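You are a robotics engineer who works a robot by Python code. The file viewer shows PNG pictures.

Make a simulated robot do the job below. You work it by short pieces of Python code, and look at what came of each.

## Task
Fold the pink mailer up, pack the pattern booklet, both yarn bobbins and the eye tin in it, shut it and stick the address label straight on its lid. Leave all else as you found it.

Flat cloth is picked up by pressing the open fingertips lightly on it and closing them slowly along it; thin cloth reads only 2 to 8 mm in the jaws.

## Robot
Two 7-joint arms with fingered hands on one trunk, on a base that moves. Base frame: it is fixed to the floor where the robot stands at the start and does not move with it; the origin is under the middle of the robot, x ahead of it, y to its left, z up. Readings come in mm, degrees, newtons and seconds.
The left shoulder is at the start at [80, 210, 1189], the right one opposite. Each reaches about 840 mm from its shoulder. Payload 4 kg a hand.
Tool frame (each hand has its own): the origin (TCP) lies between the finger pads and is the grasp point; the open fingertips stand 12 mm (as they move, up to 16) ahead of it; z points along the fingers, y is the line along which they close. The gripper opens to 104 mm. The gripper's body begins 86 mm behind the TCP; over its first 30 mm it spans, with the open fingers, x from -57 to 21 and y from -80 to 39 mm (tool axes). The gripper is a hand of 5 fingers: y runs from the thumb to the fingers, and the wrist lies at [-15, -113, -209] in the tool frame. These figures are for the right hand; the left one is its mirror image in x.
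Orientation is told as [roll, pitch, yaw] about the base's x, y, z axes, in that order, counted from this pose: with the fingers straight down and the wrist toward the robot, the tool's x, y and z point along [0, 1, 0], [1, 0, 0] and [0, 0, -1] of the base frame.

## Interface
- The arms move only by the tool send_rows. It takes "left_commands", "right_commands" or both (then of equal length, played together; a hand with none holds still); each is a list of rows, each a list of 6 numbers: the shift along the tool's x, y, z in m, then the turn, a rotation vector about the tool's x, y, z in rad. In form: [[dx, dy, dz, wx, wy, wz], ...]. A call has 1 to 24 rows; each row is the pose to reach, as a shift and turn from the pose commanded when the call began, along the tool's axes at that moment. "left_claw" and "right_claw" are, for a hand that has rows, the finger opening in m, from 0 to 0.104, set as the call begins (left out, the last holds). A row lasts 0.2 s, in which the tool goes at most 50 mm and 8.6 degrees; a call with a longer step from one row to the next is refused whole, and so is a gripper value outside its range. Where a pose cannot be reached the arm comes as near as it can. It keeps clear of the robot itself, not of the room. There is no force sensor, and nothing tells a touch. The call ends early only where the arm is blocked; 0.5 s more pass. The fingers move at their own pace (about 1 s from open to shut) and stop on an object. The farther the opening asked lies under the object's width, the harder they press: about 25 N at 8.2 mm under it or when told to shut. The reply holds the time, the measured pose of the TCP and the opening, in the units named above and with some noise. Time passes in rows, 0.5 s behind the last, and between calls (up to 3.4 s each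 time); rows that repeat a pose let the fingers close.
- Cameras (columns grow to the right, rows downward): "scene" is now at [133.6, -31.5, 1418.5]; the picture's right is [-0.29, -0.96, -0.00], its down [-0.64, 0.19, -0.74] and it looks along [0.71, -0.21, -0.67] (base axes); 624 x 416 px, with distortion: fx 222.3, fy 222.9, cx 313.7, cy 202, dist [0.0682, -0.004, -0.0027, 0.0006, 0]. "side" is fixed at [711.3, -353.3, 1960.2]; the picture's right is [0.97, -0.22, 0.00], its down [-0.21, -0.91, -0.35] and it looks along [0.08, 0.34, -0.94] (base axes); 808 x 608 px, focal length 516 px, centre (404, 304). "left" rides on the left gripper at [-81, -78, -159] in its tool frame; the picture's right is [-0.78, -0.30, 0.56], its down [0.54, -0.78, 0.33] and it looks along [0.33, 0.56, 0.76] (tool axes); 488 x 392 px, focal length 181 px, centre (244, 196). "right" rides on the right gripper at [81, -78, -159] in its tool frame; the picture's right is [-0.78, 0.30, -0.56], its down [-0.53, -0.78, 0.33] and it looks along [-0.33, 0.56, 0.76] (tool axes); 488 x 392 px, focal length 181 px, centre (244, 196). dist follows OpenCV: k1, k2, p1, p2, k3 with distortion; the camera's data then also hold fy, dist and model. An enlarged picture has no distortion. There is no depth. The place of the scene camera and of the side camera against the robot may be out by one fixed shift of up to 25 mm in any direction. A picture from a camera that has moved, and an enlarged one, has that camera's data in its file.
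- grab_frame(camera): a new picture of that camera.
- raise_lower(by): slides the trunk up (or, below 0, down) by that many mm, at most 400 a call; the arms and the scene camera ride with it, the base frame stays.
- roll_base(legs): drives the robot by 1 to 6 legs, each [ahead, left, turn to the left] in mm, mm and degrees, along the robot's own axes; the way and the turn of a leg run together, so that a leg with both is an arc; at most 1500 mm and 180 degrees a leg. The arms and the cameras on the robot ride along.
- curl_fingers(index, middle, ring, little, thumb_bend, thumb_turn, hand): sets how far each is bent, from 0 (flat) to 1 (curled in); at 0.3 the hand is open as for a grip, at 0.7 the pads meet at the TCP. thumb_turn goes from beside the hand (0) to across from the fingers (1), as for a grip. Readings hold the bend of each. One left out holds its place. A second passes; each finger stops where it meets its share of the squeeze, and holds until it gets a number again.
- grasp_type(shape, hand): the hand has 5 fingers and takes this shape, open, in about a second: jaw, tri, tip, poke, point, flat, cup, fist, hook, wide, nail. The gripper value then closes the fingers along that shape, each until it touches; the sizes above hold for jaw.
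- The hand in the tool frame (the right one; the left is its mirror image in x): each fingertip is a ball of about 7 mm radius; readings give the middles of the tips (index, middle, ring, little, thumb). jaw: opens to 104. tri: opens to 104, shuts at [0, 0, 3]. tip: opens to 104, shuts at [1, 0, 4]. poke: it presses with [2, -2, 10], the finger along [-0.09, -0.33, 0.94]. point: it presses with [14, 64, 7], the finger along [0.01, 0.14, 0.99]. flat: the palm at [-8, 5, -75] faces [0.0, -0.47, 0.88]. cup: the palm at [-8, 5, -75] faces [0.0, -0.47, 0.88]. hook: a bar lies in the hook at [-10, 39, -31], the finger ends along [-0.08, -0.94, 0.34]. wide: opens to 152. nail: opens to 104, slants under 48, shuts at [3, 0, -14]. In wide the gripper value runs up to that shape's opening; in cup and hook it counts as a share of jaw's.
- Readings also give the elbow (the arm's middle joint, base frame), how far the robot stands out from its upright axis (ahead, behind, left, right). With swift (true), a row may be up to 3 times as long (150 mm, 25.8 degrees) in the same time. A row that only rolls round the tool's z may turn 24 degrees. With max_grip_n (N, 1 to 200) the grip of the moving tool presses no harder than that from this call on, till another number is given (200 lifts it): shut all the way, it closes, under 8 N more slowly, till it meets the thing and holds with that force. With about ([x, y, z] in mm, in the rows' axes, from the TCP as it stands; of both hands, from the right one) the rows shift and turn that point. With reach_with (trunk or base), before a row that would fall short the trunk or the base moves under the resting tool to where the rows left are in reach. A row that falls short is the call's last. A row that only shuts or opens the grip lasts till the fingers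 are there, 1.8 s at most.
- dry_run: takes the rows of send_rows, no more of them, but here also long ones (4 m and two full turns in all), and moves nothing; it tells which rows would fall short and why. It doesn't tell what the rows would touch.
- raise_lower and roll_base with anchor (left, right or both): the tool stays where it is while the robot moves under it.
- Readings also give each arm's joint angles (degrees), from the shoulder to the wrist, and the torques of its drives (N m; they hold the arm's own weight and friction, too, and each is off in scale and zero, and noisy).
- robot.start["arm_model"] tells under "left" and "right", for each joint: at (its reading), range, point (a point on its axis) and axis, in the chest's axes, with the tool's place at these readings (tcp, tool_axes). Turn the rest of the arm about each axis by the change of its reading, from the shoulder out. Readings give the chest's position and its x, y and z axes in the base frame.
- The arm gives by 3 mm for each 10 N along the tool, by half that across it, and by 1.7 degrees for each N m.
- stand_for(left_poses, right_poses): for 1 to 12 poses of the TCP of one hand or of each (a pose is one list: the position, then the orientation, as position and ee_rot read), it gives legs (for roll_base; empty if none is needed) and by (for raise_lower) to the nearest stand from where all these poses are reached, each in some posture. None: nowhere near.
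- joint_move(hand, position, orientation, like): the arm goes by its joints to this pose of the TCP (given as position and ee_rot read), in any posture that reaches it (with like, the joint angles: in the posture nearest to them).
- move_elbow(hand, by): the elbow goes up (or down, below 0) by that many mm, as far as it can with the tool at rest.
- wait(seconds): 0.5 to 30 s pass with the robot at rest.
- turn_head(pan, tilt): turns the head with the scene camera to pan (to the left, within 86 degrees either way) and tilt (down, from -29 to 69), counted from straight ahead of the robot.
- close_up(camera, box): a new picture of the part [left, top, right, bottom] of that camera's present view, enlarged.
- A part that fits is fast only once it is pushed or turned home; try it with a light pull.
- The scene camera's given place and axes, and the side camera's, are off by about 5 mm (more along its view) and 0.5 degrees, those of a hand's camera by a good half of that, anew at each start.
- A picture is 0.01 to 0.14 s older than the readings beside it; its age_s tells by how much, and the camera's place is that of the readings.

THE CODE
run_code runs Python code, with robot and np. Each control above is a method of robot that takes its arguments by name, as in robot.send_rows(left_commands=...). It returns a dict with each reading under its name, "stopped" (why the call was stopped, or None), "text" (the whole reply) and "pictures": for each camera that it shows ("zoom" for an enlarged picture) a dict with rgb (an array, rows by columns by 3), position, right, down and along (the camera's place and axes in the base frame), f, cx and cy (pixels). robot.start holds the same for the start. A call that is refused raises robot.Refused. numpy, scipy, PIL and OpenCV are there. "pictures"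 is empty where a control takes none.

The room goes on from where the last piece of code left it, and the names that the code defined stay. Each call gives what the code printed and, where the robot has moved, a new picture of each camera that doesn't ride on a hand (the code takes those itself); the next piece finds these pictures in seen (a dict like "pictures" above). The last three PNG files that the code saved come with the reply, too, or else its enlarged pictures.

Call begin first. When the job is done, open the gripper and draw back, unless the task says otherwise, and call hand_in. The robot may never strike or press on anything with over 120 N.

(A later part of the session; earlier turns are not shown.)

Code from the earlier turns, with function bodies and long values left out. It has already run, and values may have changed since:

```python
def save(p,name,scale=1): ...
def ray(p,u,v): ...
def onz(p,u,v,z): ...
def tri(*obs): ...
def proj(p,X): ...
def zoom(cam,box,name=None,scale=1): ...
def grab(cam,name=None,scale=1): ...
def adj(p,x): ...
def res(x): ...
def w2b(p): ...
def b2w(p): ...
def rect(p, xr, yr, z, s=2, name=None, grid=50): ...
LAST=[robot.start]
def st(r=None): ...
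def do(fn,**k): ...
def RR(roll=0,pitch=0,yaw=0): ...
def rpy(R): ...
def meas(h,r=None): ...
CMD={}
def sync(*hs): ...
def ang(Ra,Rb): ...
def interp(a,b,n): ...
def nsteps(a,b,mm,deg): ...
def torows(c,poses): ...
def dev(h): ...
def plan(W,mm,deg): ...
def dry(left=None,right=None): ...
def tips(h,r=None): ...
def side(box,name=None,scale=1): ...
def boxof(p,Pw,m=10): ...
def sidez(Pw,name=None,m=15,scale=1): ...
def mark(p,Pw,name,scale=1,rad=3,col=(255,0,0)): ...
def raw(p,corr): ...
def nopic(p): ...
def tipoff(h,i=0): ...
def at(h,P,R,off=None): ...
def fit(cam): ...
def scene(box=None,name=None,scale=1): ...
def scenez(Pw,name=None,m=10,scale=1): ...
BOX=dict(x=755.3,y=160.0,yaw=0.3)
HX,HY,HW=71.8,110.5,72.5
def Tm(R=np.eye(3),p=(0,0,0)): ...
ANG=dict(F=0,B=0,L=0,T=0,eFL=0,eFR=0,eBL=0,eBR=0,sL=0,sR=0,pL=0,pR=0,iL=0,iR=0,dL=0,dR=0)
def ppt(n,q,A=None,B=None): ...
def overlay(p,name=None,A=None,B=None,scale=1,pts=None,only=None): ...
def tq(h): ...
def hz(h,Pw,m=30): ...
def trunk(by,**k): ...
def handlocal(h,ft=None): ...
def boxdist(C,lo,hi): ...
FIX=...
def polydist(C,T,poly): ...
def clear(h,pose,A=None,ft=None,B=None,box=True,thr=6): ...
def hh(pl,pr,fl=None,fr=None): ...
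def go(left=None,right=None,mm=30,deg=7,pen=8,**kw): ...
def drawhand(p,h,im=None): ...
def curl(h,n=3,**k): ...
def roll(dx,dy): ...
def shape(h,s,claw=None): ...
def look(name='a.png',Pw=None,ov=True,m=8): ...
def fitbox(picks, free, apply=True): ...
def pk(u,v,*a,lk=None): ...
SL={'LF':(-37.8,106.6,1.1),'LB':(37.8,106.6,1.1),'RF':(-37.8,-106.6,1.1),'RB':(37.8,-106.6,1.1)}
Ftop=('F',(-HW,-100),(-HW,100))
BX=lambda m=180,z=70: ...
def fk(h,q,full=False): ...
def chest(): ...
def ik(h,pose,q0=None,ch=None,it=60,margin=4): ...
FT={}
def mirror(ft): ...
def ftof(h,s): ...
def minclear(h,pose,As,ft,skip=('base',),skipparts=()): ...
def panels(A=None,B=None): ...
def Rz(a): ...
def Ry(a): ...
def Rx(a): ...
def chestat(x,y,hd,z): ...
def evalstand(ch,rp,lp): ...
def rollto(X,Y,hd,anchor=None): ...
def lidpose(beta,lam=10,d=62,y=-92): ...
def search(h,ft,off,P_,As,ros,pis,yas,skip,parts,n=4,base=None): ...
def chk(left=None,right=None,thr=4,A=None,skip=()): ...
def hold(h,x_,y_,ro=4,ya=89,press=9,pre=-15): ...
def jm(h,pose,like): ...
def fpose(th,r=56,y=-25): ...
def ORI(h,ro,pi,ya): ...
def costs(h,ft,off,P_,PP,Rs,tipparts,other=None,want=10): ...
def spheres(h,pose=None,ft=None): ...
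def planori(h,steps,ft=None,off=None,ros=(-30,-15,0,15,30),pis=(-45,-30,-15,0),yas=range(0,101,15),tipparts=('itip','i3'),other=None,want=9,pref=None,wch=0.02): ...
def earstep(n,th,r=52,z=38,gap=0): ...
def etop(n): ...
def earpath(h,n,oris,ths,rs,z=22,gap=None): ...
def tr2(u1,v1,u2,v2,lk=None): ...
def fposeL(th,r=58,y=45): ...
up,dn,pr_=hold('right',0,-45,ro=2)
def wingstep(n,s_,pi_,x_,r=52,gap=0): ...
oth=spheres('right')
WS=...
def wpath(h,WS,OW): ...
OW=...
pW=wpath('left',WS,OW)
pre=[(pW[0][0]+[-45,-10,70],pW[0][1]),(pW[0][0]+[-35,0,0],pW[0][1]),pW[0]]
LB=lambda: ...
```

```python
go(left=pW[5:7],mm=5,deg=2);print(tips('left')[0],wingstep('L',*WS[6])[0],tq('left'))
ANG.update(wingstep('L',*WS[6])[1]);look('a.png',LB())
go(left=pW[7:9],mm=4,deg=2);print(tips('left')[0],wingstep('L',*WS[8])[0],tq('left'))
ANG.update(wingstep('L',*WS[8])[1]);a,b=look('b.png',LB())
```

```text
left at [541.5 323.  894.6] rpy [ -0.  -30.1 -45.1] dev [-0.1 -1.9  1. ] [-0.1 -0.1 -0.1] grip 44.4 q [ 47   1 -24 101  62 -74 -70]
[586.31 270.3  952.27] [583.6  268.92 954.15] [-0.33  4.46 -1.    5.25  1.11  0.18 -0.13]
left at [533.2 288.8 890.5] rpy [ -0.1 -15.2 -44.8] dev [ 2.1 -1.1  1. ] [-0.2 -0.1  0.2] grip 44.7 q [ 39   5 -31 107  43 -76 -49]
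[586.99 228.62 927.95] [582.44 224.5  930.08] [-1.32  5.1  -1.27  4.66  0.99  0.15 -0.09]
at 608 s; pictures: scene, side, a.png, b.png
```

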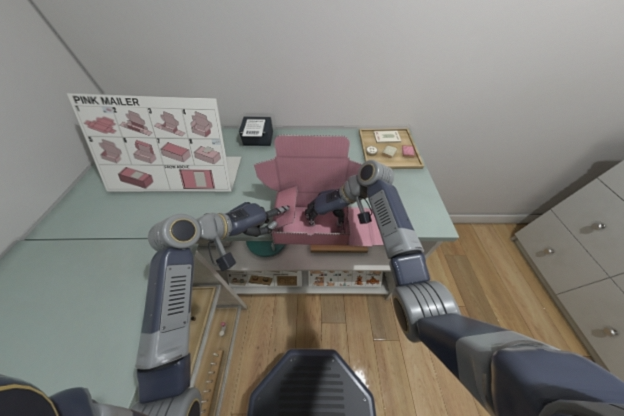

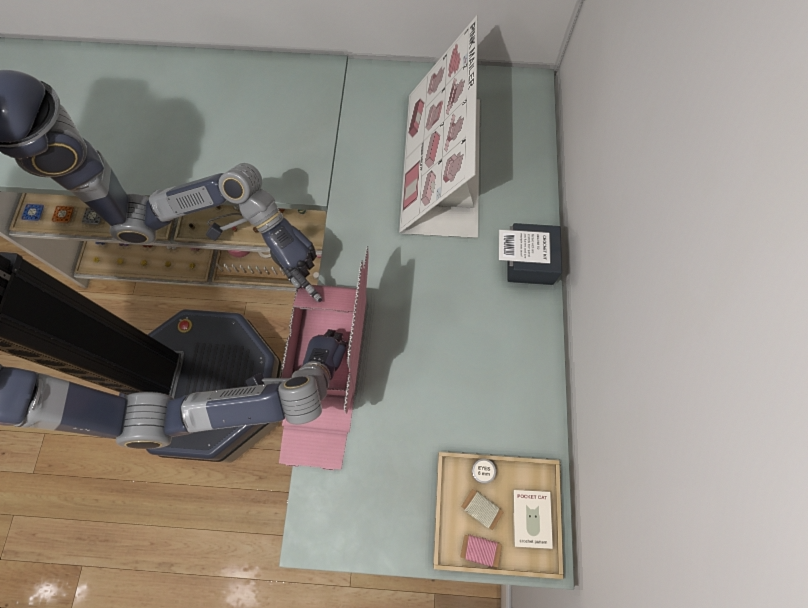

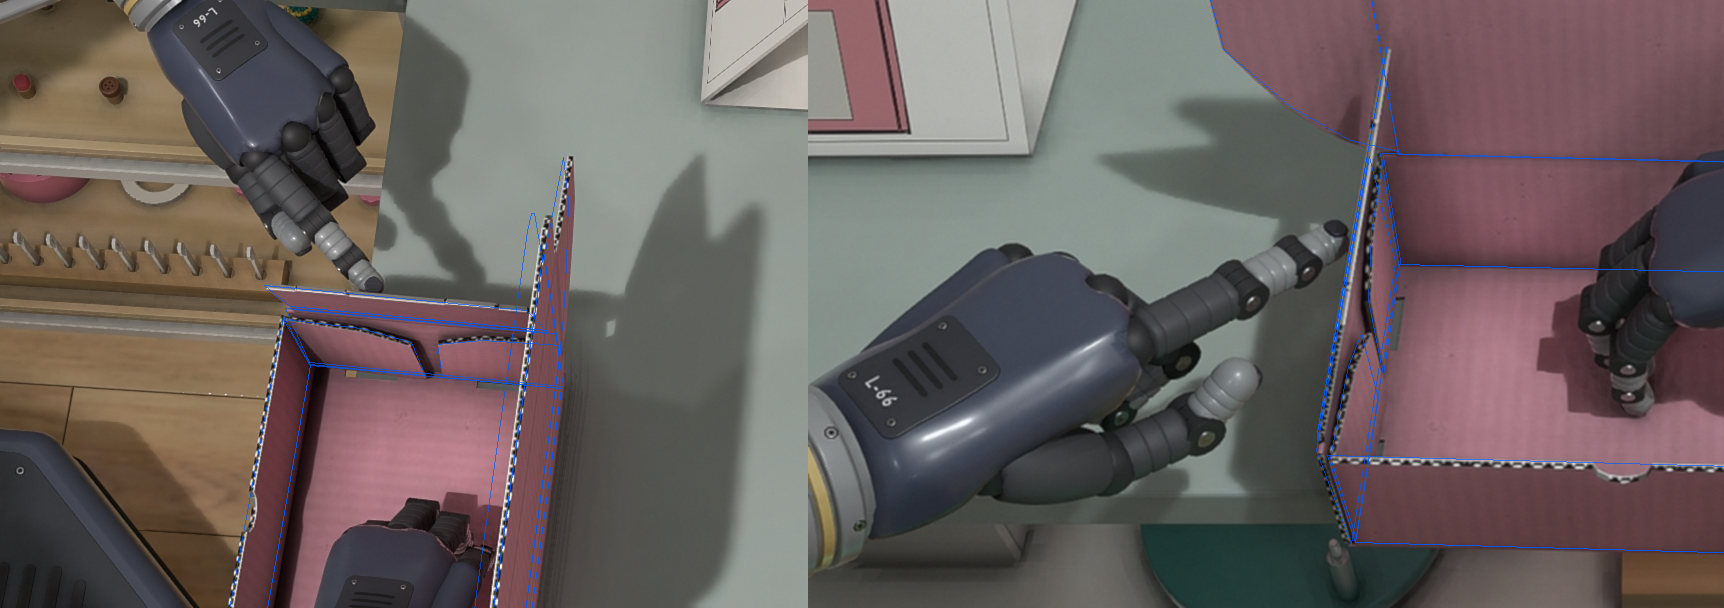

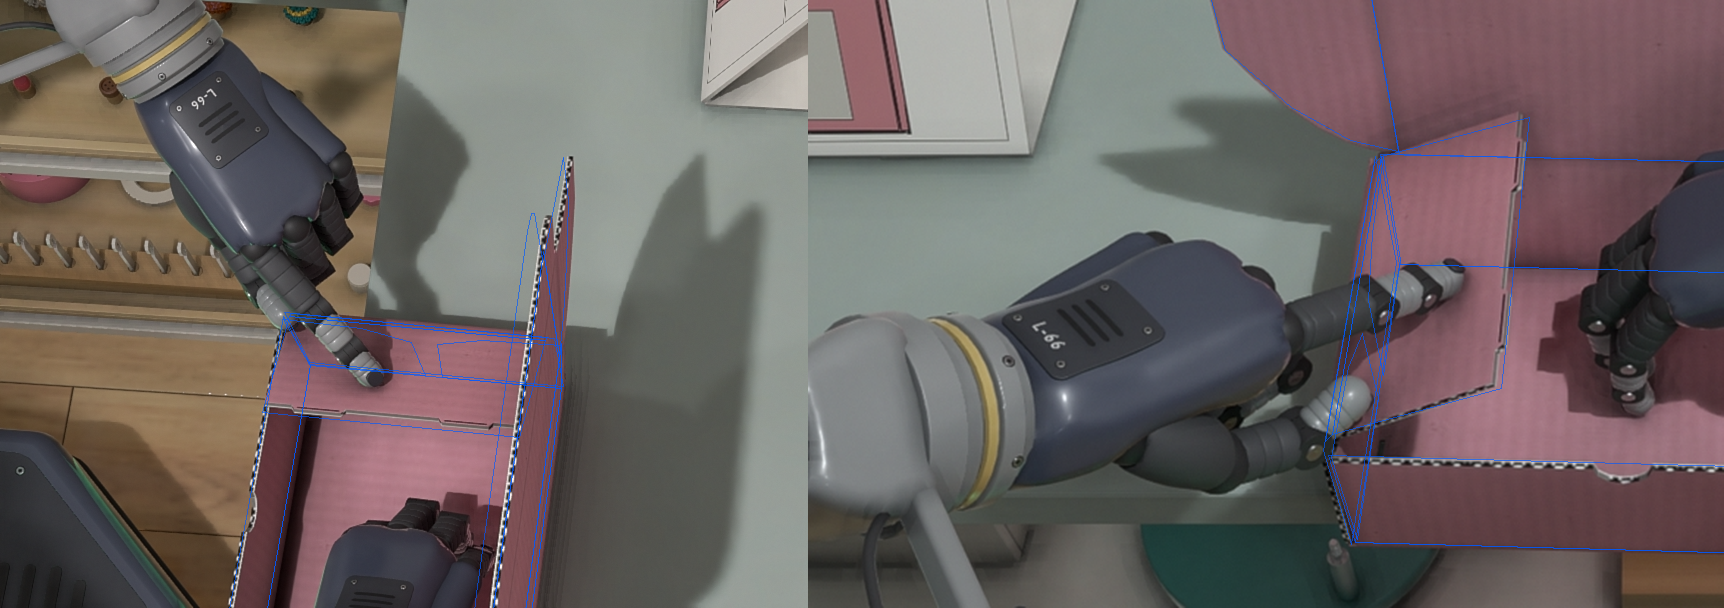

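```python
WS2=[(90,90,-20),(90,110,-20),(90,130,-20)];OW2=[(0,0,45),(0,12,45),(0,22,45)]
p2=wpath('left',WS2,OW2)
for p_,w in zip(p2,WS2): print(w,clear('left',p_,wingstep('L',*w)[1],thr=7),hh(p_,CMD['right'])[2],ik('left',p_)[:2])
go(left=p2[:2],mm=4,deg=2);print(tips('left')[0],wingstep('L',*WS2[1])[0],tq('left'))
ANG.update(wingstep('L',*WS2[1])[1]);a,b=look('b.png',LB())
pr=hz('right',ppt('iL',(0,40,0)),70);save(pr,'c.png',2)
```

```text
(90, 90, -20) [('iL', 'itip', 0.1)] 59.4 (array([ 29.68,  15.12, -34.24, 105.6 ,  30.58, -87.01, -31.81]), np.float64(0.039736825454456656))
(90, 110, -20) [('iL', 'itip', 0.1)] 55.5 (array([ 24.37,  24.51, -37.49, 100.01,  27.45, -96.09, -22.61]), np.float64(0.037280396771713596))
(90, 130, -20) [('F', 'ttip', 5.6), ('iL', 'itip', 0.1)] 56.4 (array([  20.11,   31.64,  -39.26,   92.83,   26.97, -102.51,  -18.09]), np.float64(0.028849864082829278))
left at [524.4 279.8 892.4] rpy [ -0.1  11.9 -44.8] dev [ 1.6 -1.1  0.2] [-0.1 -0.   0.2] grip 45.0 q [ 26  25 -40 100  29 -96 -21]
[584.05 213.45 889.98] [582.19 214.78 888.67] [-0.41  8.1   0.15  4.02  0.15  0.06 -0.08]
at 611 s; pictures: scene, side, b.png, c.png
```

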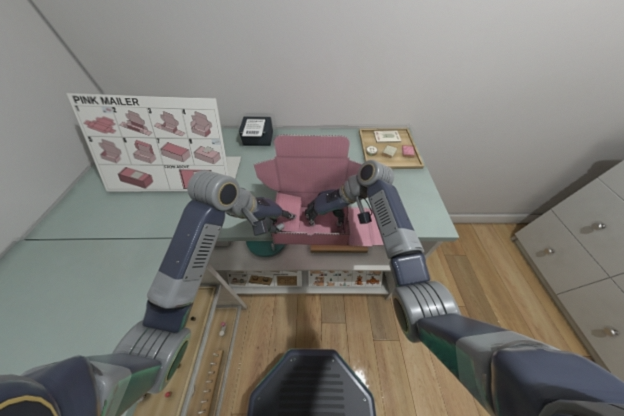

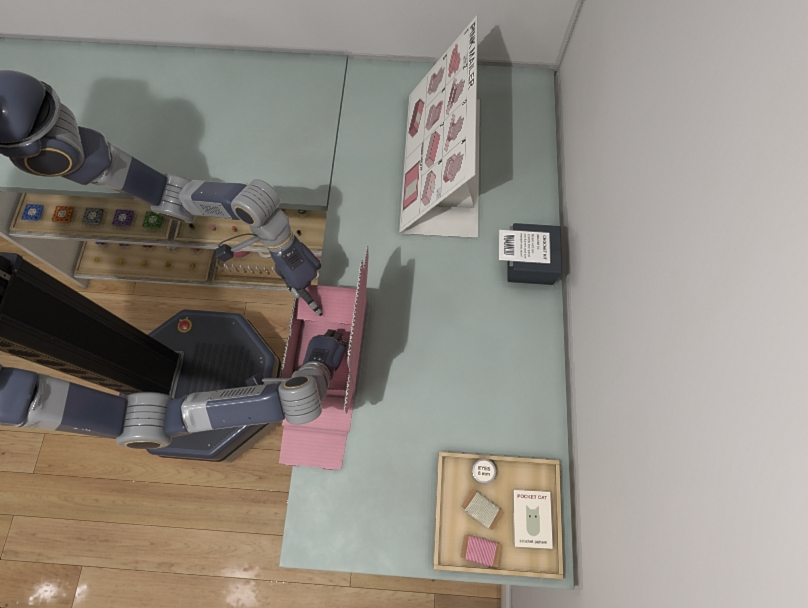

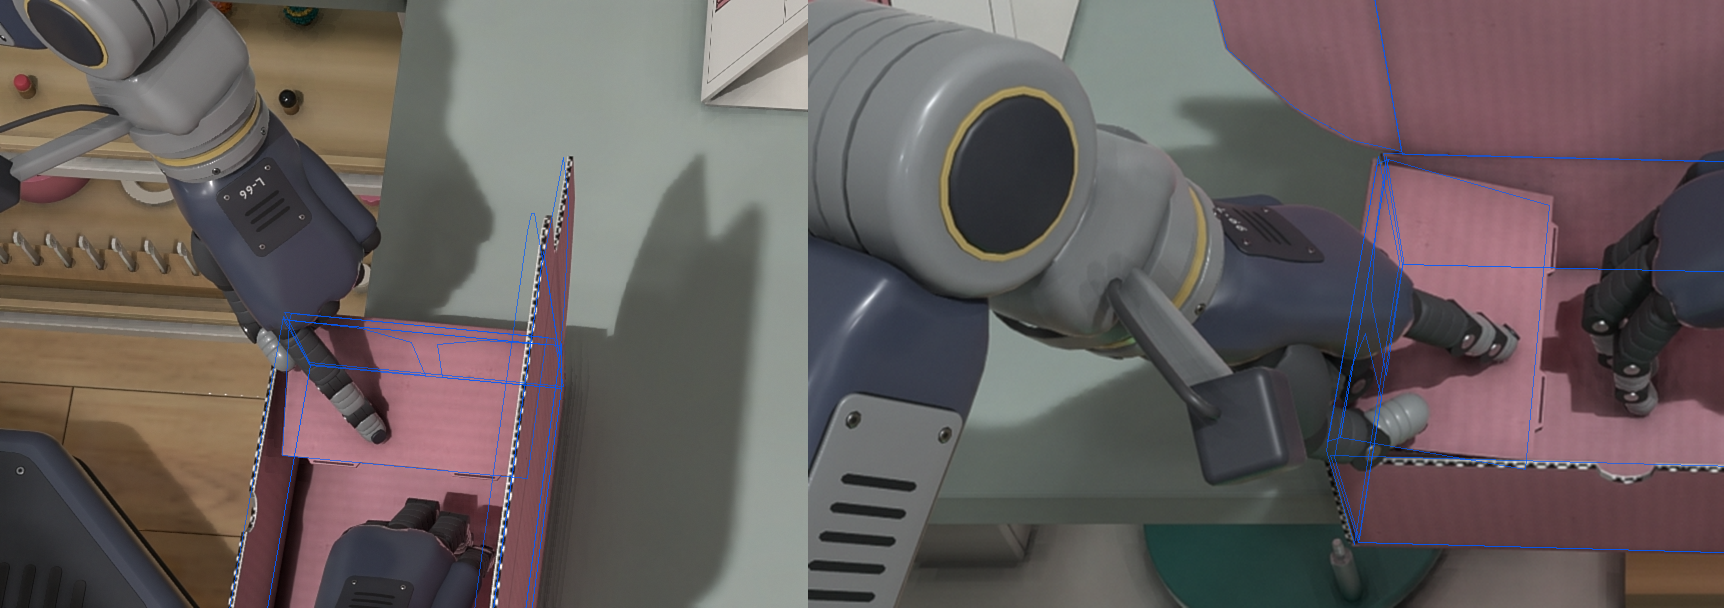

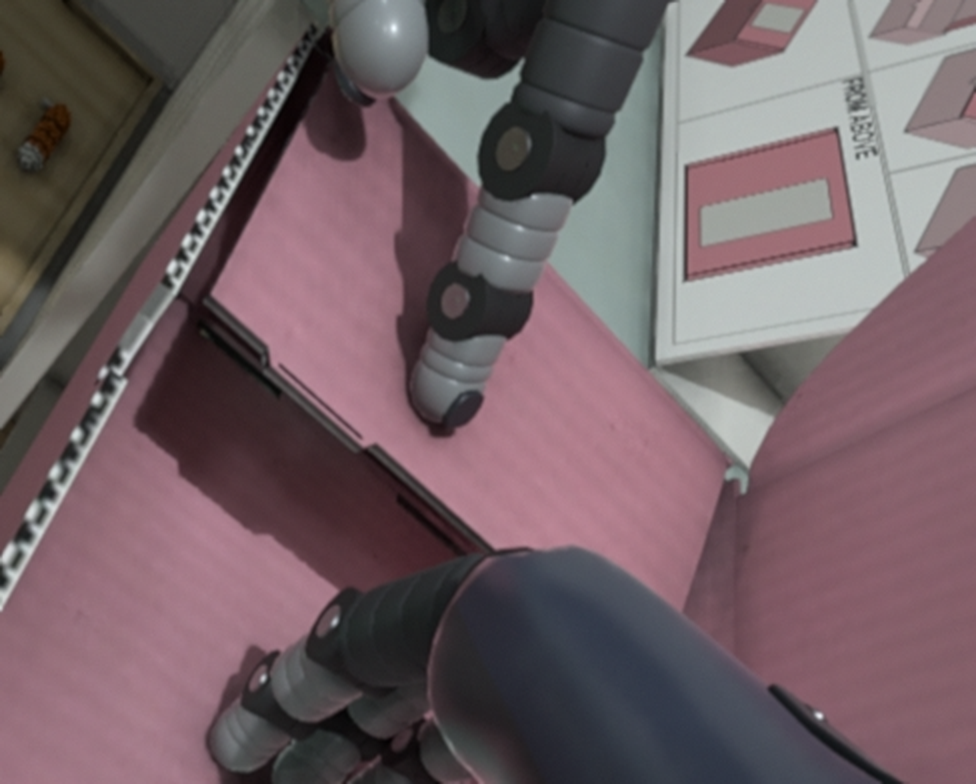

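```python
go(left=p2[2:],mm=4,deg=2);print(tips('left')[0],wingstep('L',*WS2[2])[0],tq('left'))
ANG.update(wingstep('L',*WS2[2])[1]);a,b=look('a.png',LB())
WS3=[(90,110,-20),(85,95,-20,50),(75,80,-20,48),(62,70,-20,46,10),(60,65,-20,46,35)];OW3=[(0,12,45),(0,0,45),(0,-10,45),(0,-15,45),(0,-15,45)]
go(left=wpath('left',WS3,OW3),mm=6,deg=3)
ANG.update(sL=62,pL=45,iL=38);a,b=look('b.png',LB())
```

```text
left at [525.1 284.4 891.7] rpy [ -0.2  21.7 -45. ] dev [ 0.8 -1.3  2.2] [-0.3 -0.1  0.1] grip 45.0 q [  21   32  -41   93   28 -102  -17]
[583.19 217.87 874.22] [582.35 220.87 870.56] [-0.17  9.78  1.11  4.3   0.16 -0.14 -0.04]
left at [533.  377.3 916.6] rpy [  0.  -14.9 -44.8] dev [ 1.2 -1.5  1. ] [0.1 0.1 0.2] grip 44.2 q [ 48  13 -25 104  52 -88 -55]
at 618 s; pictures: scene, side, a.png, b.png
```

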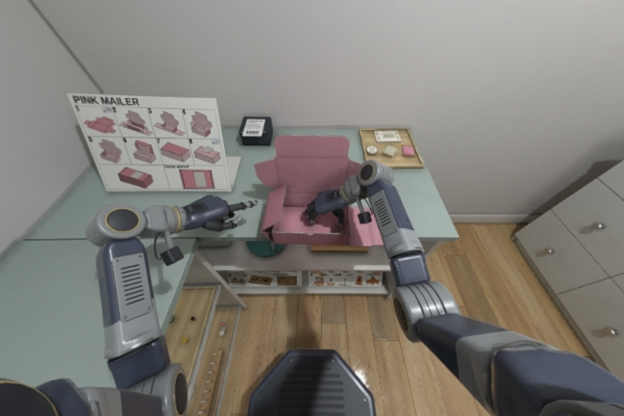

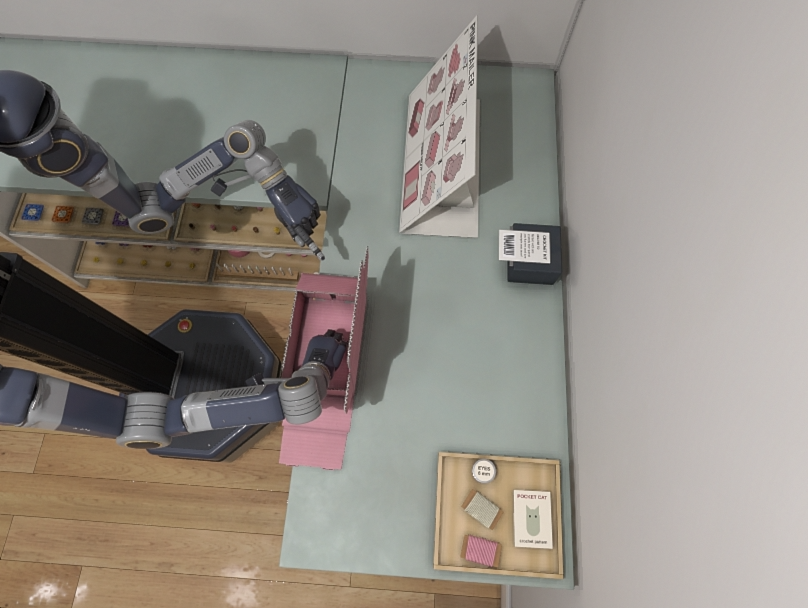

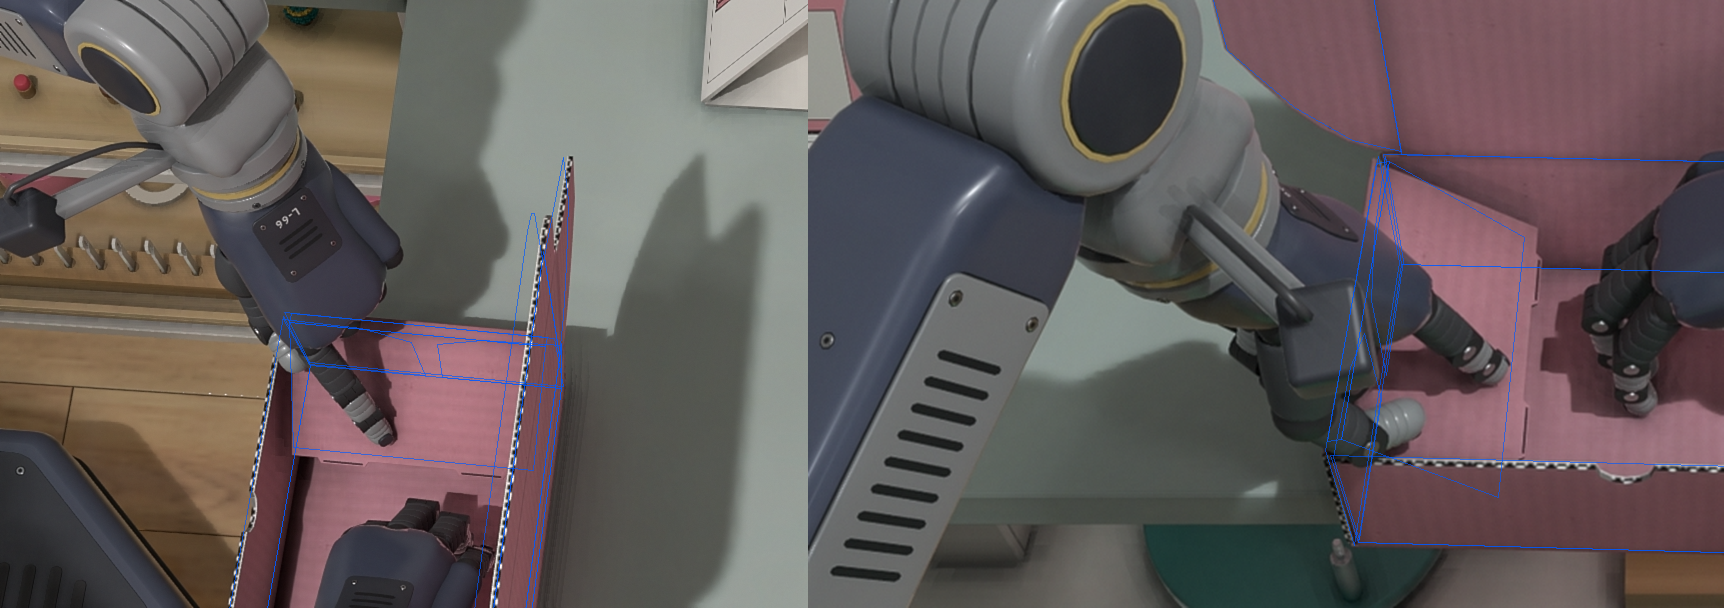

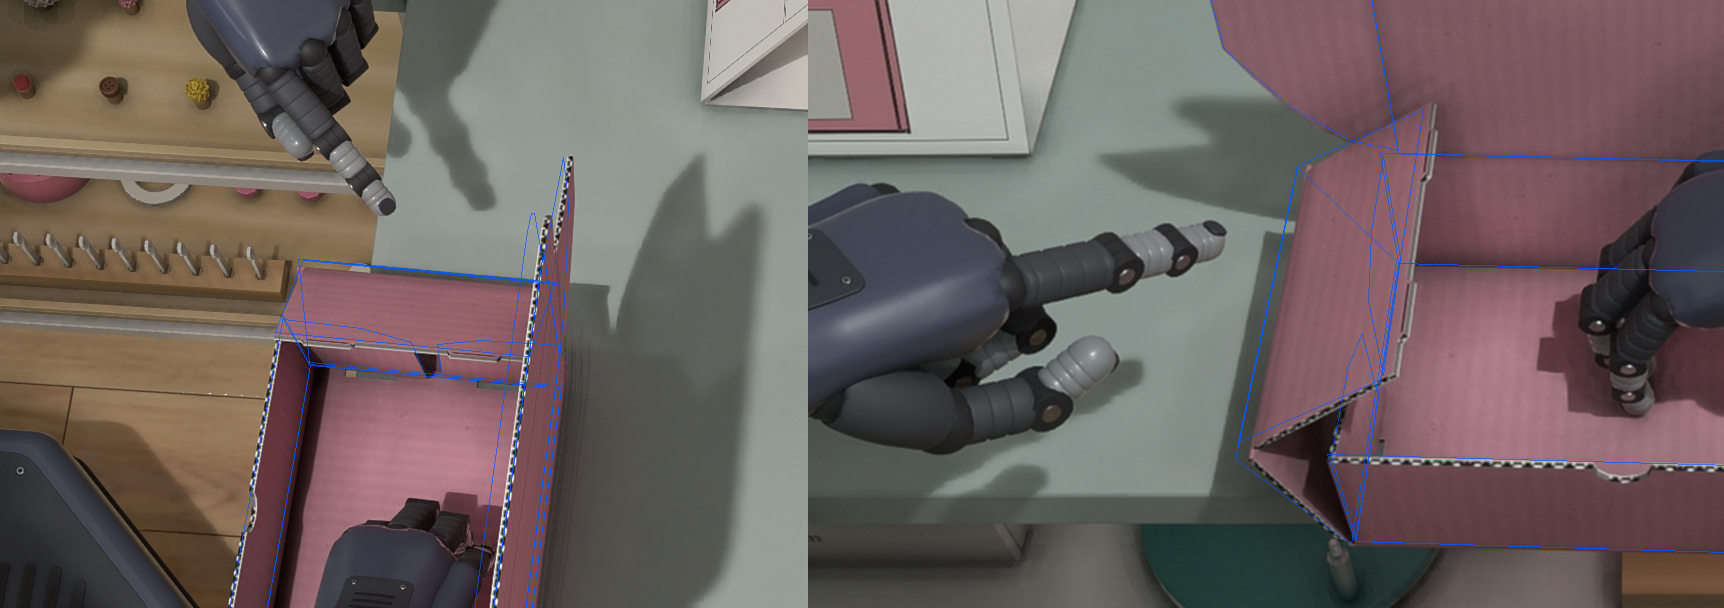

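```python
ANG.update(sL=66,pL=44,iL=36)
go(left=[([540,420,960],ORI('left',0,-15,60))],quiet=True);shape('left','jaw');sync('left')
def jawft(h,op):
    hh_=op/2+7.3;z=np.interp(op,[0,40,104],[4,4.3,3.3])
    ft=[[6,hh_-.5,z],[-11,hh_,z+.3],[-27.5,hh_+.5,0],[-42.5,hh_+1,np.interp(op,[0,60,104],[-12,-13,-19])],[0,-hh_-.3,2.5]]
    return ft if h=='right' else mirror(ft)
def pinchpose(h,s_,pi_,r=52,pitch=None,op=None,zt=None,x_=-8,gap=0):
    n=h[0].upper();sg=1 if n=='L' else -1;F_,A_=wingstep(n,s_,pi_,x_,r,gap)
    T0=panels()['base'][0];f=(F_-T0[:3,3])@T0[:3,:3]
    if zt is not None:
        t=np.array([x_,sg*121.3,zt]);d=f-t;op=np.linalg.norm(d)-14.6;pitch=-np.degrees(np.arctan2(d[2],abs(d[1])))
    R_=Rz(BOX['yaw'])@ORI(h,0,pitch,90)
    return at(h,F_,R_,[0,op/2+7.3,4.2]),op,A_,pitch
PS=[dict(s_=66,pi_=80,pitch=-20,op=90,gap=15),dict(s_=70,pi_=82,pitch=-20,op=90),dict(s_=85,pi_=85,pitch=-17,op=90),dict(s_=90,pi_=95,pitch=-14,op=76),dict(s_=90,pi_=105,pitch=-12,op=63),dict(s_=90,pi_=115,zt=52),dict(s_=90,pi_=130,zt=45),dict(s_=90,pi_=143,zt=39),dict(s_=90,pi_=155,zt=33),dict(s_=90,pi_=167,zt=28),dict(s_=90,pi_=180,zt=26)]
def showpinch(h):
    o='right' if h=='left' else 'left';q=None
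    for k in PS:
        ps,op,A_,pi=pinchpose(h,**k);ft=jawft(h,op);q,e,_,_=ik(h,ps,q)
        print(k['s_'],k['pi_'],round(op,1),round(pi),clear(h,ps,A_,ft,thr=5),hh(ps,CMD[o],ft,None) if h=='left' else hh(CMD[o],ps,None,ft),round(e),np.round(q).astype(int))
showpinch('left')
```

```text
left [[-5.7, 55.0, 4.1], [11.1, 58.7, 3.9], [27.4, 59.8, 0.2], [43.7, 55.1, -18.6], [-0.1, -60.3, 1.4]] [0.32, 0.3, 0.3, 0.32, 0.32, 0.97]
66 80 90 -20 [] ('mtip', 'palm', 117.7) 0 [  30   46  -29   59   79 -101  -85]
70 82 90 -20 [('iL', 'mtip', 0.5)] ('mtip', 'palm', 97.8) 0 [ 27  44 -28  59  77 -99 -85]
85 85 90 -17 [('iL', 'mtip', 0.5)] ('mtip', 'm1', 67.6) 0 [ 24  42 -28  61  73 -96 -82]
90 95 76 -14 [('iL', 'mtip', 0.3)] ('mtip', 'm1', 53.6) 0 [ 21  42 -28  62  69 -94 -81]
90 105 63 -12 [('iL', 'mtip', 0.1)] ('mtip', 'm1', 50.4) 0 [ 19  41 -27  63  67 -94 -80]
90 115 51.5 -9 [('eFL', 'ttip', 4.1), ('sL', 'ttip', 1.3), ('iL', 'itip', -0.1)] ('mtip', 'm1', 48.7) 0 [ 18  41 -27  63  64 -93 -79]
90 130 45.6 -4 [('eFL', 'ttip', 3.9), ('sL', 'ttip', 1.1), ('iL', 'itip', -0.3)] ('m2', 'm1', 48.8) 0 [ 16  41 -28  64  59 -93 -77]
90 143 38.4 0 [('eFL', 'ttip', 3.8), ('sL', 'ttip', 1.0), ('iL', 'itip', -0.4)] ('m2', 'm1', 50.8) 0 [ 15  41 -29  64  56 -93 -76]
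90 155 30.1 2 [('eFL', 'ttip', 3.7), ('sL', 'ttip', 0.9), ('iL', 'itip', -0.4)] ('m2', 'm1', 56.4) 0 [ 15  41 -29  63  53 -93 -76]
90 167 20.5 4 [('eFL', 'ttip', 3.7), ('sL', 'ttip', 0.9), ('iL', 'itip', -0.4)] ('m1', 'm1', 60.7) 0 [ 15  41 -29  63  51 -93 -76]
90 180 9.2 11 [('eFL', 'itip', 2.8), ('eBL', 'mtip', 2.6), ('sL', 'ttip', 0.7), ('pL', 't1', 1.1), ('iL', 'itip', -0.4)] ('m1', 'm1', 65.4) 0 [ 13  42 -31  64  46 -94 -73]
at 621 s; pictures: scene, side
```

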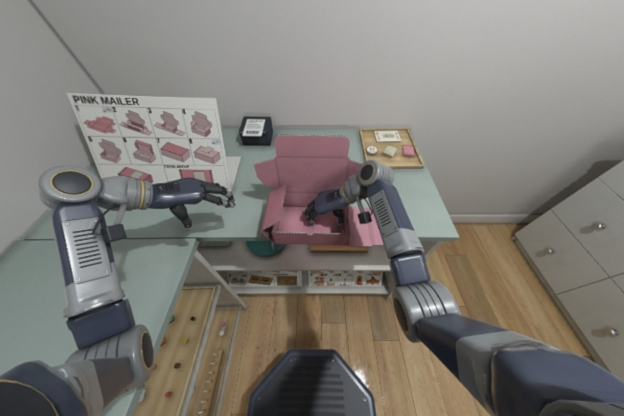

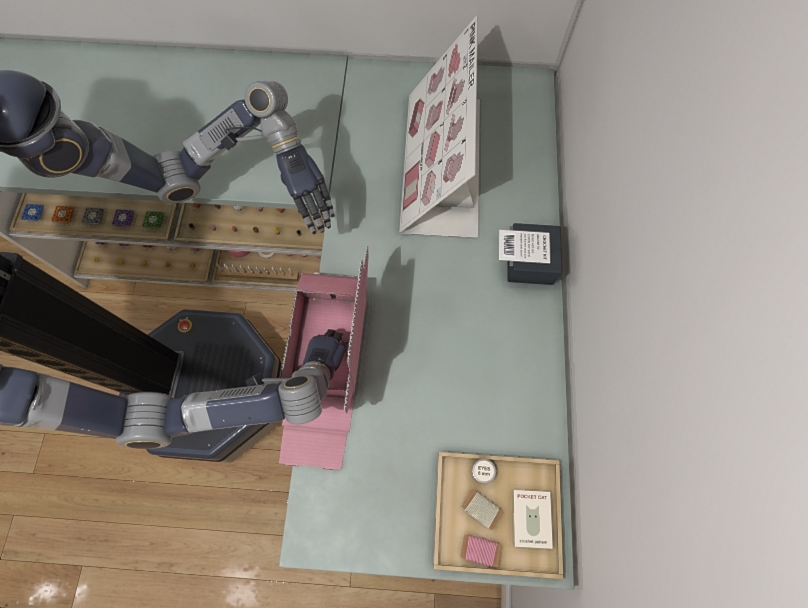

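```python
PS[-1]=dict(s_=90,pi_=180,op=9,pitch=2);PS[-2]=dict(s_=90,pi_=167,op=20.5,pitch=2)
def runpinch(h,ks):
    for k in ks:
        ps,op,A_,pi=pinchpose(h,**k)
        r=go(**{h:[ps,ps],h+'_claw':op/1000},mm=5,deg=2,quiet=True);ANG.update(A_)
        T0=panels()['base'][0];print(k['s_'],k['pi_'],round(op,1),r[h+'_grip_width'],np.round((tips(h)[[0,1,4]]-T0[:3,3])@T0[:3,:3],0).tolist(),np.round(dev(h)[0],1))
ps,op,A_,pi=pinchpose('left',**PS[0]);pre=[(ps[0]+[-10,60,30],ps[1]),ps];chk(left=pre)
go(left=pre,left_claw=0.09,mm=15,deg=4,max_grip_n=200)
runpinch('left',PS[1:9])
a,b=look('b.png',LB())
pr=hz('right',ppt('iL',(0,40,0)),70);save(pr,'c.png',2)
```

```text
chk {} hands ('mtip', 'palm', 112.4)
left at [595.6 322.7 929.8] rpy [ -0.2 -19.9 -91.7] dev [-1.4  2.7  0.4] [ 0.1  0.2 -0.3] grip 92.6 q [  30   45  -28   59   78 -102  -85]
70 82 90 94.4 [[-15.0, 97.0, 106.0], [2.0, 94.0, 108.0], [-10.0, 194.0, 73.0]] [-1.3  2.   0.6]
85 85 90 92.9 [[-14.0, 66.0, 97.0], [2.0, 66.0, 97.0], [-8.0, 166.0, 68.0]] [0.  0.9 1.6]
90 95 76 74.4 [[-15.0, 56.0, 83.0], [2.0, 54.0, 83.0], [-9.0, 146.0, 61.0]] [-0.5  1.5  0.6]
90 105 63 60.9 [[-14.0, 58.0, 74.0], [3.0, 57.0, 73.0], [-8.0, 132.0, 59.0]] [0.  2.1 1.6]
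90 115 51.5 43.8 [[-15.0, 67.0, 64.0], [3.0, 63.0, 65.0], [-8.0, 122.0, 56.0]] [0.1 4.3 2.3]
90 130 45.6 43.8 [[-14.0, 63.0, 52.0], [3.0, 62.0, 53.0], [-8.0, 121.0, 49.0]] [-0.  -0.6  2.4]
90 143 38.4 36.8 [[-15.0, 73.0, 43.0], [2.0, 72.0, 43.0], [-9.0, 123.0, 43.0]] [-0.6  2.5  2.8]
90 155 30.1 27.8 [[-14.0, 83.0, 36.0], [4.0, 81.0, 35.0], [-8.0, 122.0, 36.0]] [0.2 2.6 2.2]
at 635 s; pictures: scene, side, b.png, c.png
```

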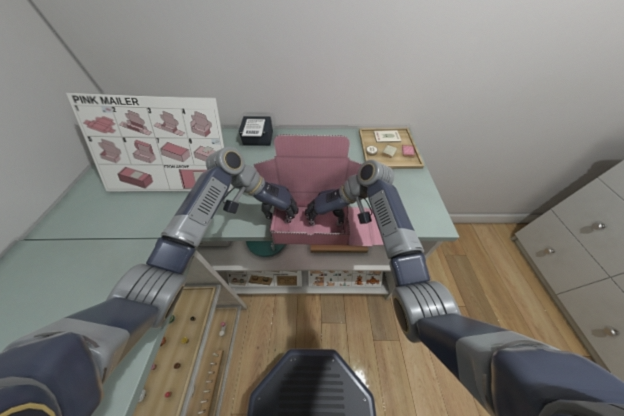

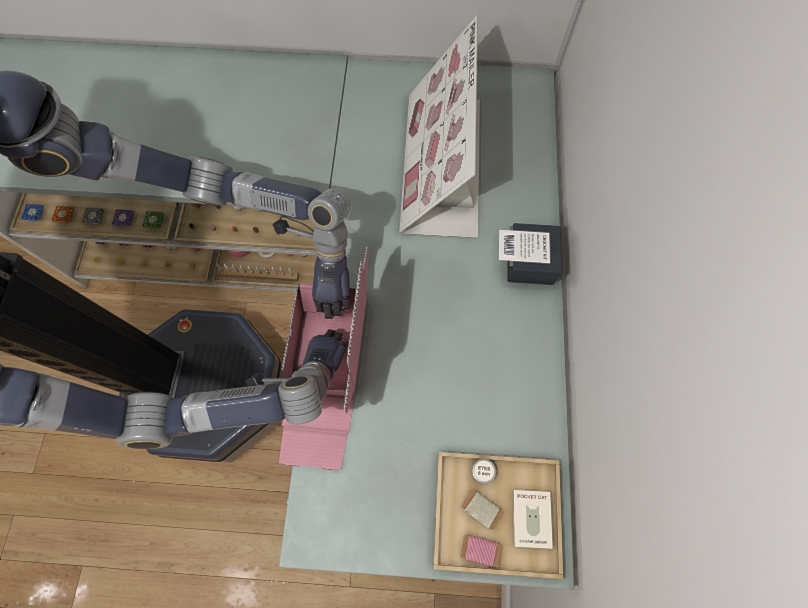

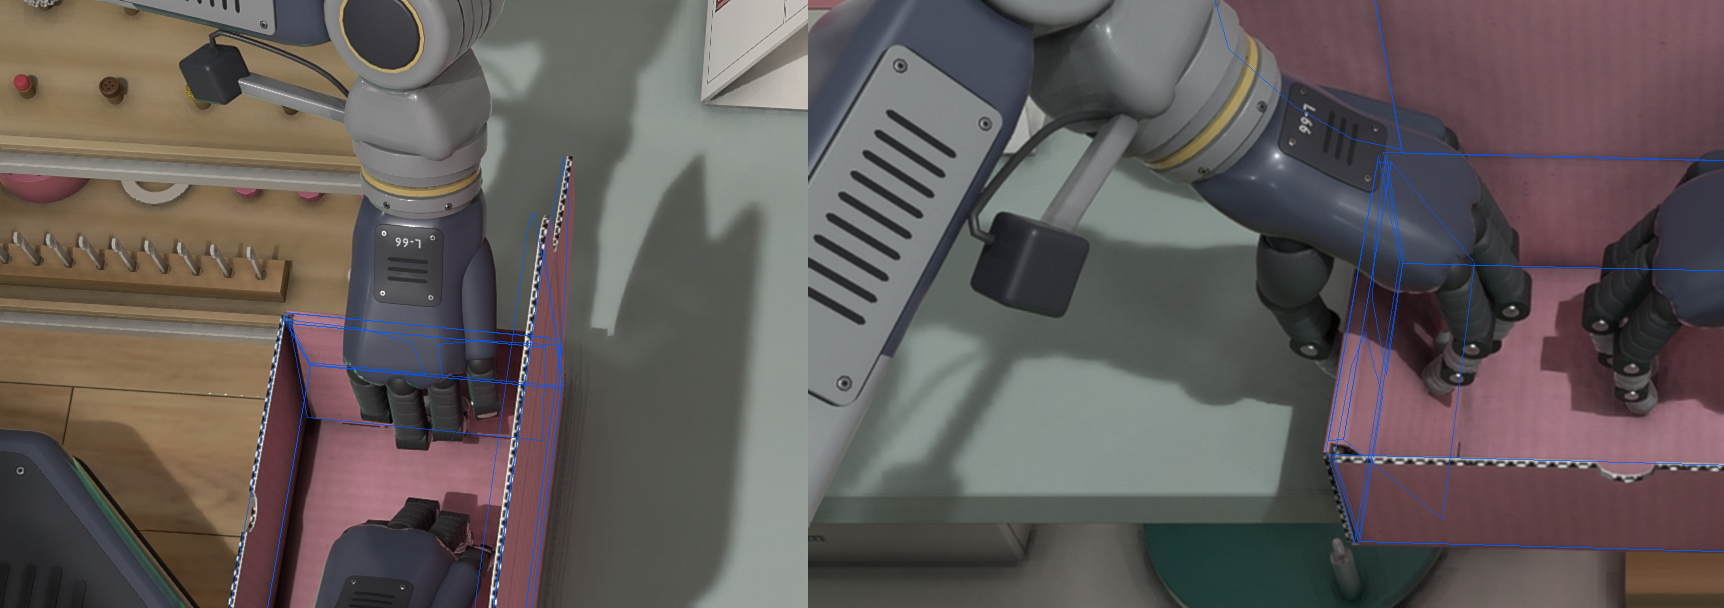

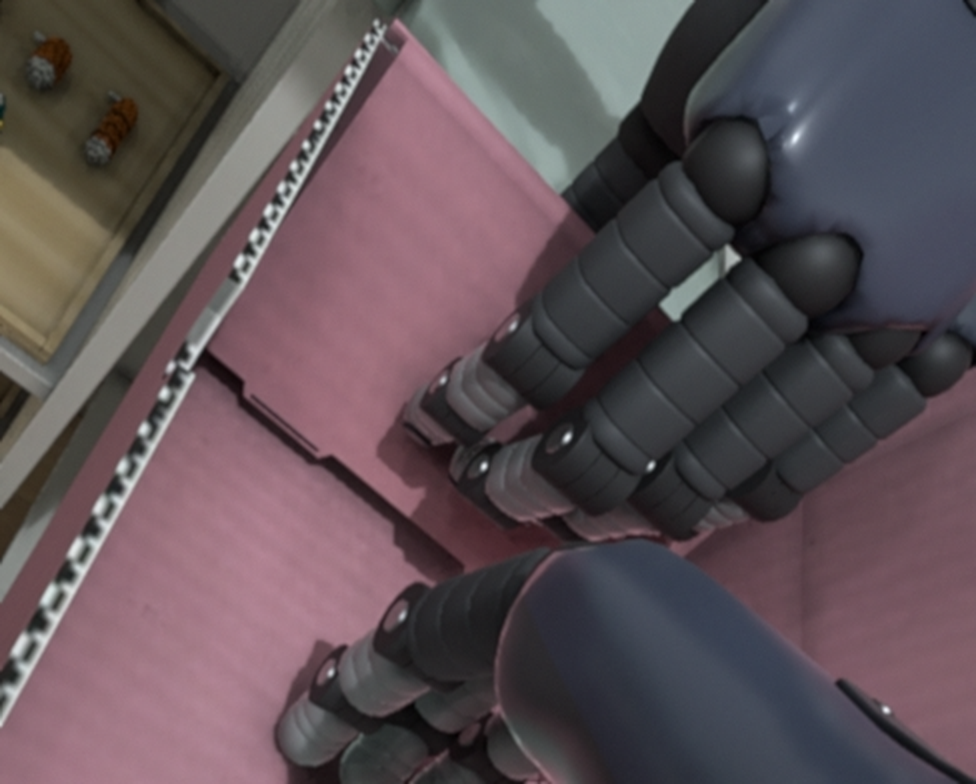

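```python
runpinch('left',PS[9:])
save(hz('right',ppt('iL',(0,55,0)),45),'a.png',2)
r=go(left=[CMD['left']]*4,left_claw=0.0,max_grip_n=25);print(r['left_fingertips'])
save(hz('right',ppt('iL',(0,55,0)),45),'c.png',2)
a,b=look('b.png',LB())
```

```text
90 167 20.5 23.4 [[-13.0, 87.0, 33.0], [4.0, 86.0, 33.0], [-7.0, 121.0, 35.0]] [1.  0.3 5.6]
90 180 9 22.7 [[-13.0, 89.0, 33.0], [3.0, 89.0, 34.0], [-8.0, 121.0, 35.0]] [ 0.1 -3.4 10.1]
left at [596.  265.6 857.7] rpy [  0.3   1.1 -91.6] dev [ 0.4 -3.3 10.2] [-0.9 -0.3 -0.1] grip 22.9 q [ 21  43 -39  63  61 -90 -76]
[[-6.1, 16.7, 2.8], [11.1, 17.1, 1.7], [27.1, 16.4, -0.4], [42.2, 16.5, -12.1], [-0.1, -15.2, 1.9]]
at 638 s; pictures: scene, side, a.png, c.png, b.png
```

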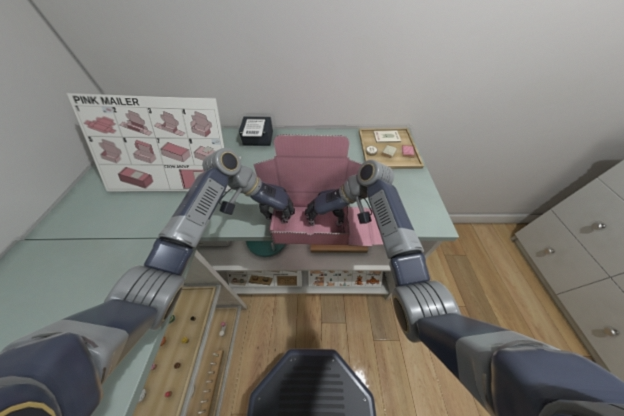

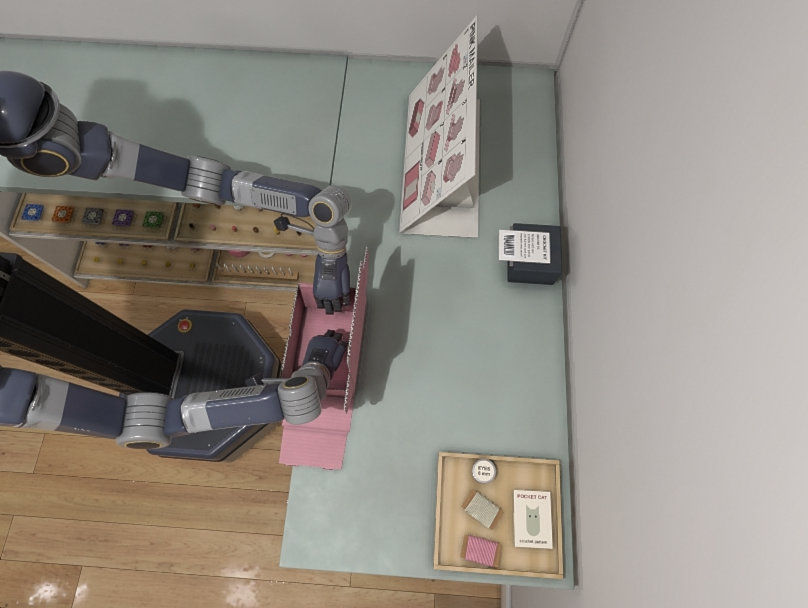

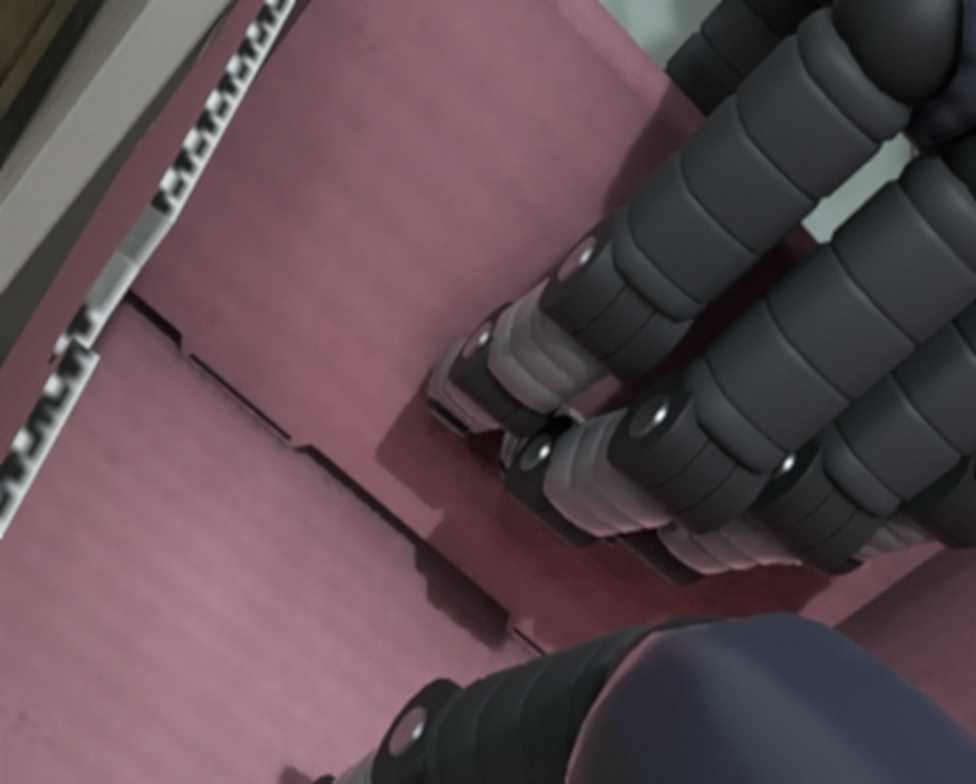

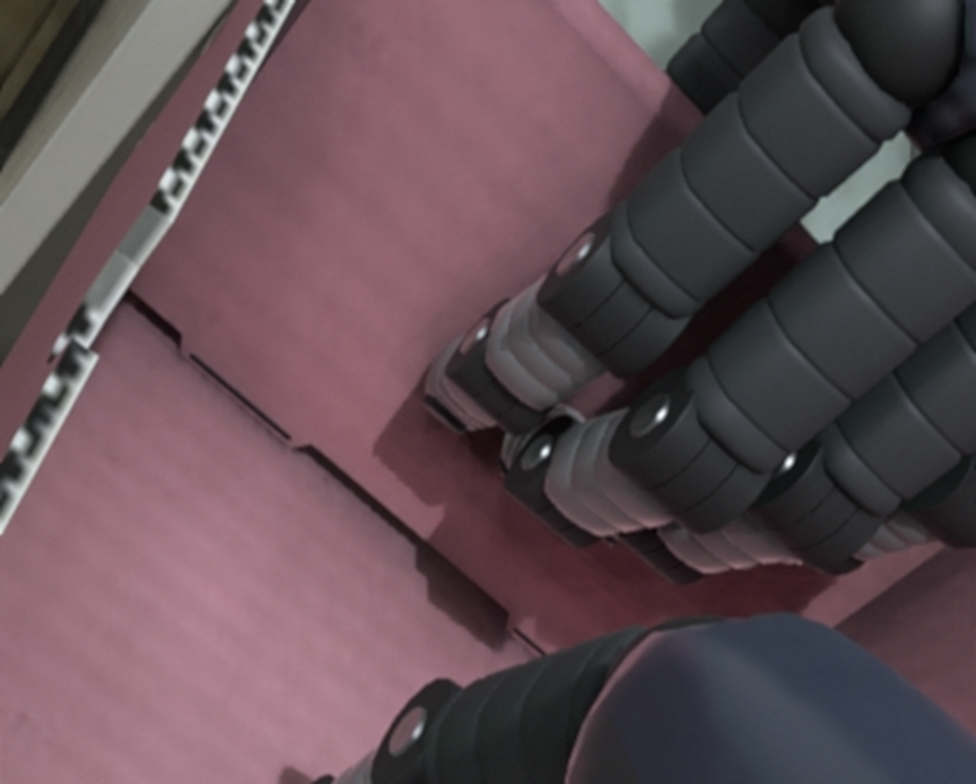

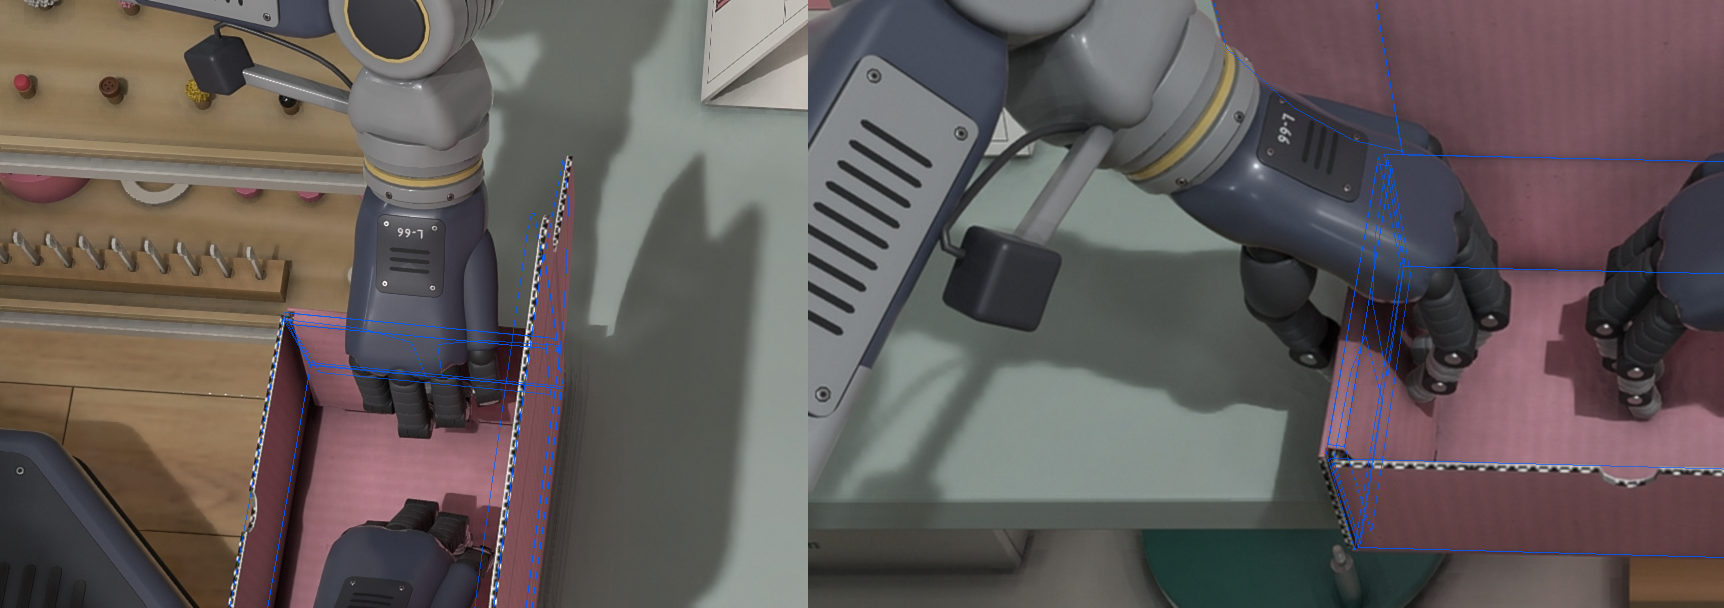

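```python
T0=panels()['base'][0]
def loc(h): T0=panels()['base'][0];return np.round((tips(h)[[0,1,4]]-T0[:3,3])@T0[:3,:3],0).tolist()
for dz in(6,5,4):
    r=go(left=[(CMD['left'][0]+[0,0,dz],CMD['left'][1])]*2,mm=2,quiet=True);print(dz,r['left_grip_width'],loc('left'),np.round(dev('left')[0],1),tq('left'))
    if r['left_grip_width']<14: break
save(hz('right',ppt('iL',(0,55,0)),45),'c.png',2)
a,b=look('b.png',LB())
```

```text
6 21.9 [[-13.0, 91.0, 33.0], [3.0, 90.0, 34.0], [-7.0, 122.0, 34.0]] [ 0.6 -2.   4. ] [ 2.11 10.66  0.97  2.51 -0.98 -0.25 -0.08]
5 19.9 [[-13.0, 95.0, 34.0], [2.0, 95.0, 34.0], [-9.0, 123.0, 37.0]] [-0.4  0.  -0.1] [ 1.45 13.35  1.98  5.46  0.48 -0.53  0.03]
4 11.1 [[-15.0, 102.0, 37.0], [3.0, 102.0, 38.0], [-9.0, 121.0, 38.0]] [-0.4  2.5 -1.3] [-1.02 15.31  2.67  7.38  2.08  0.19  0.09]
at 641 s; pictures: scene, side, c.png, b.png
```

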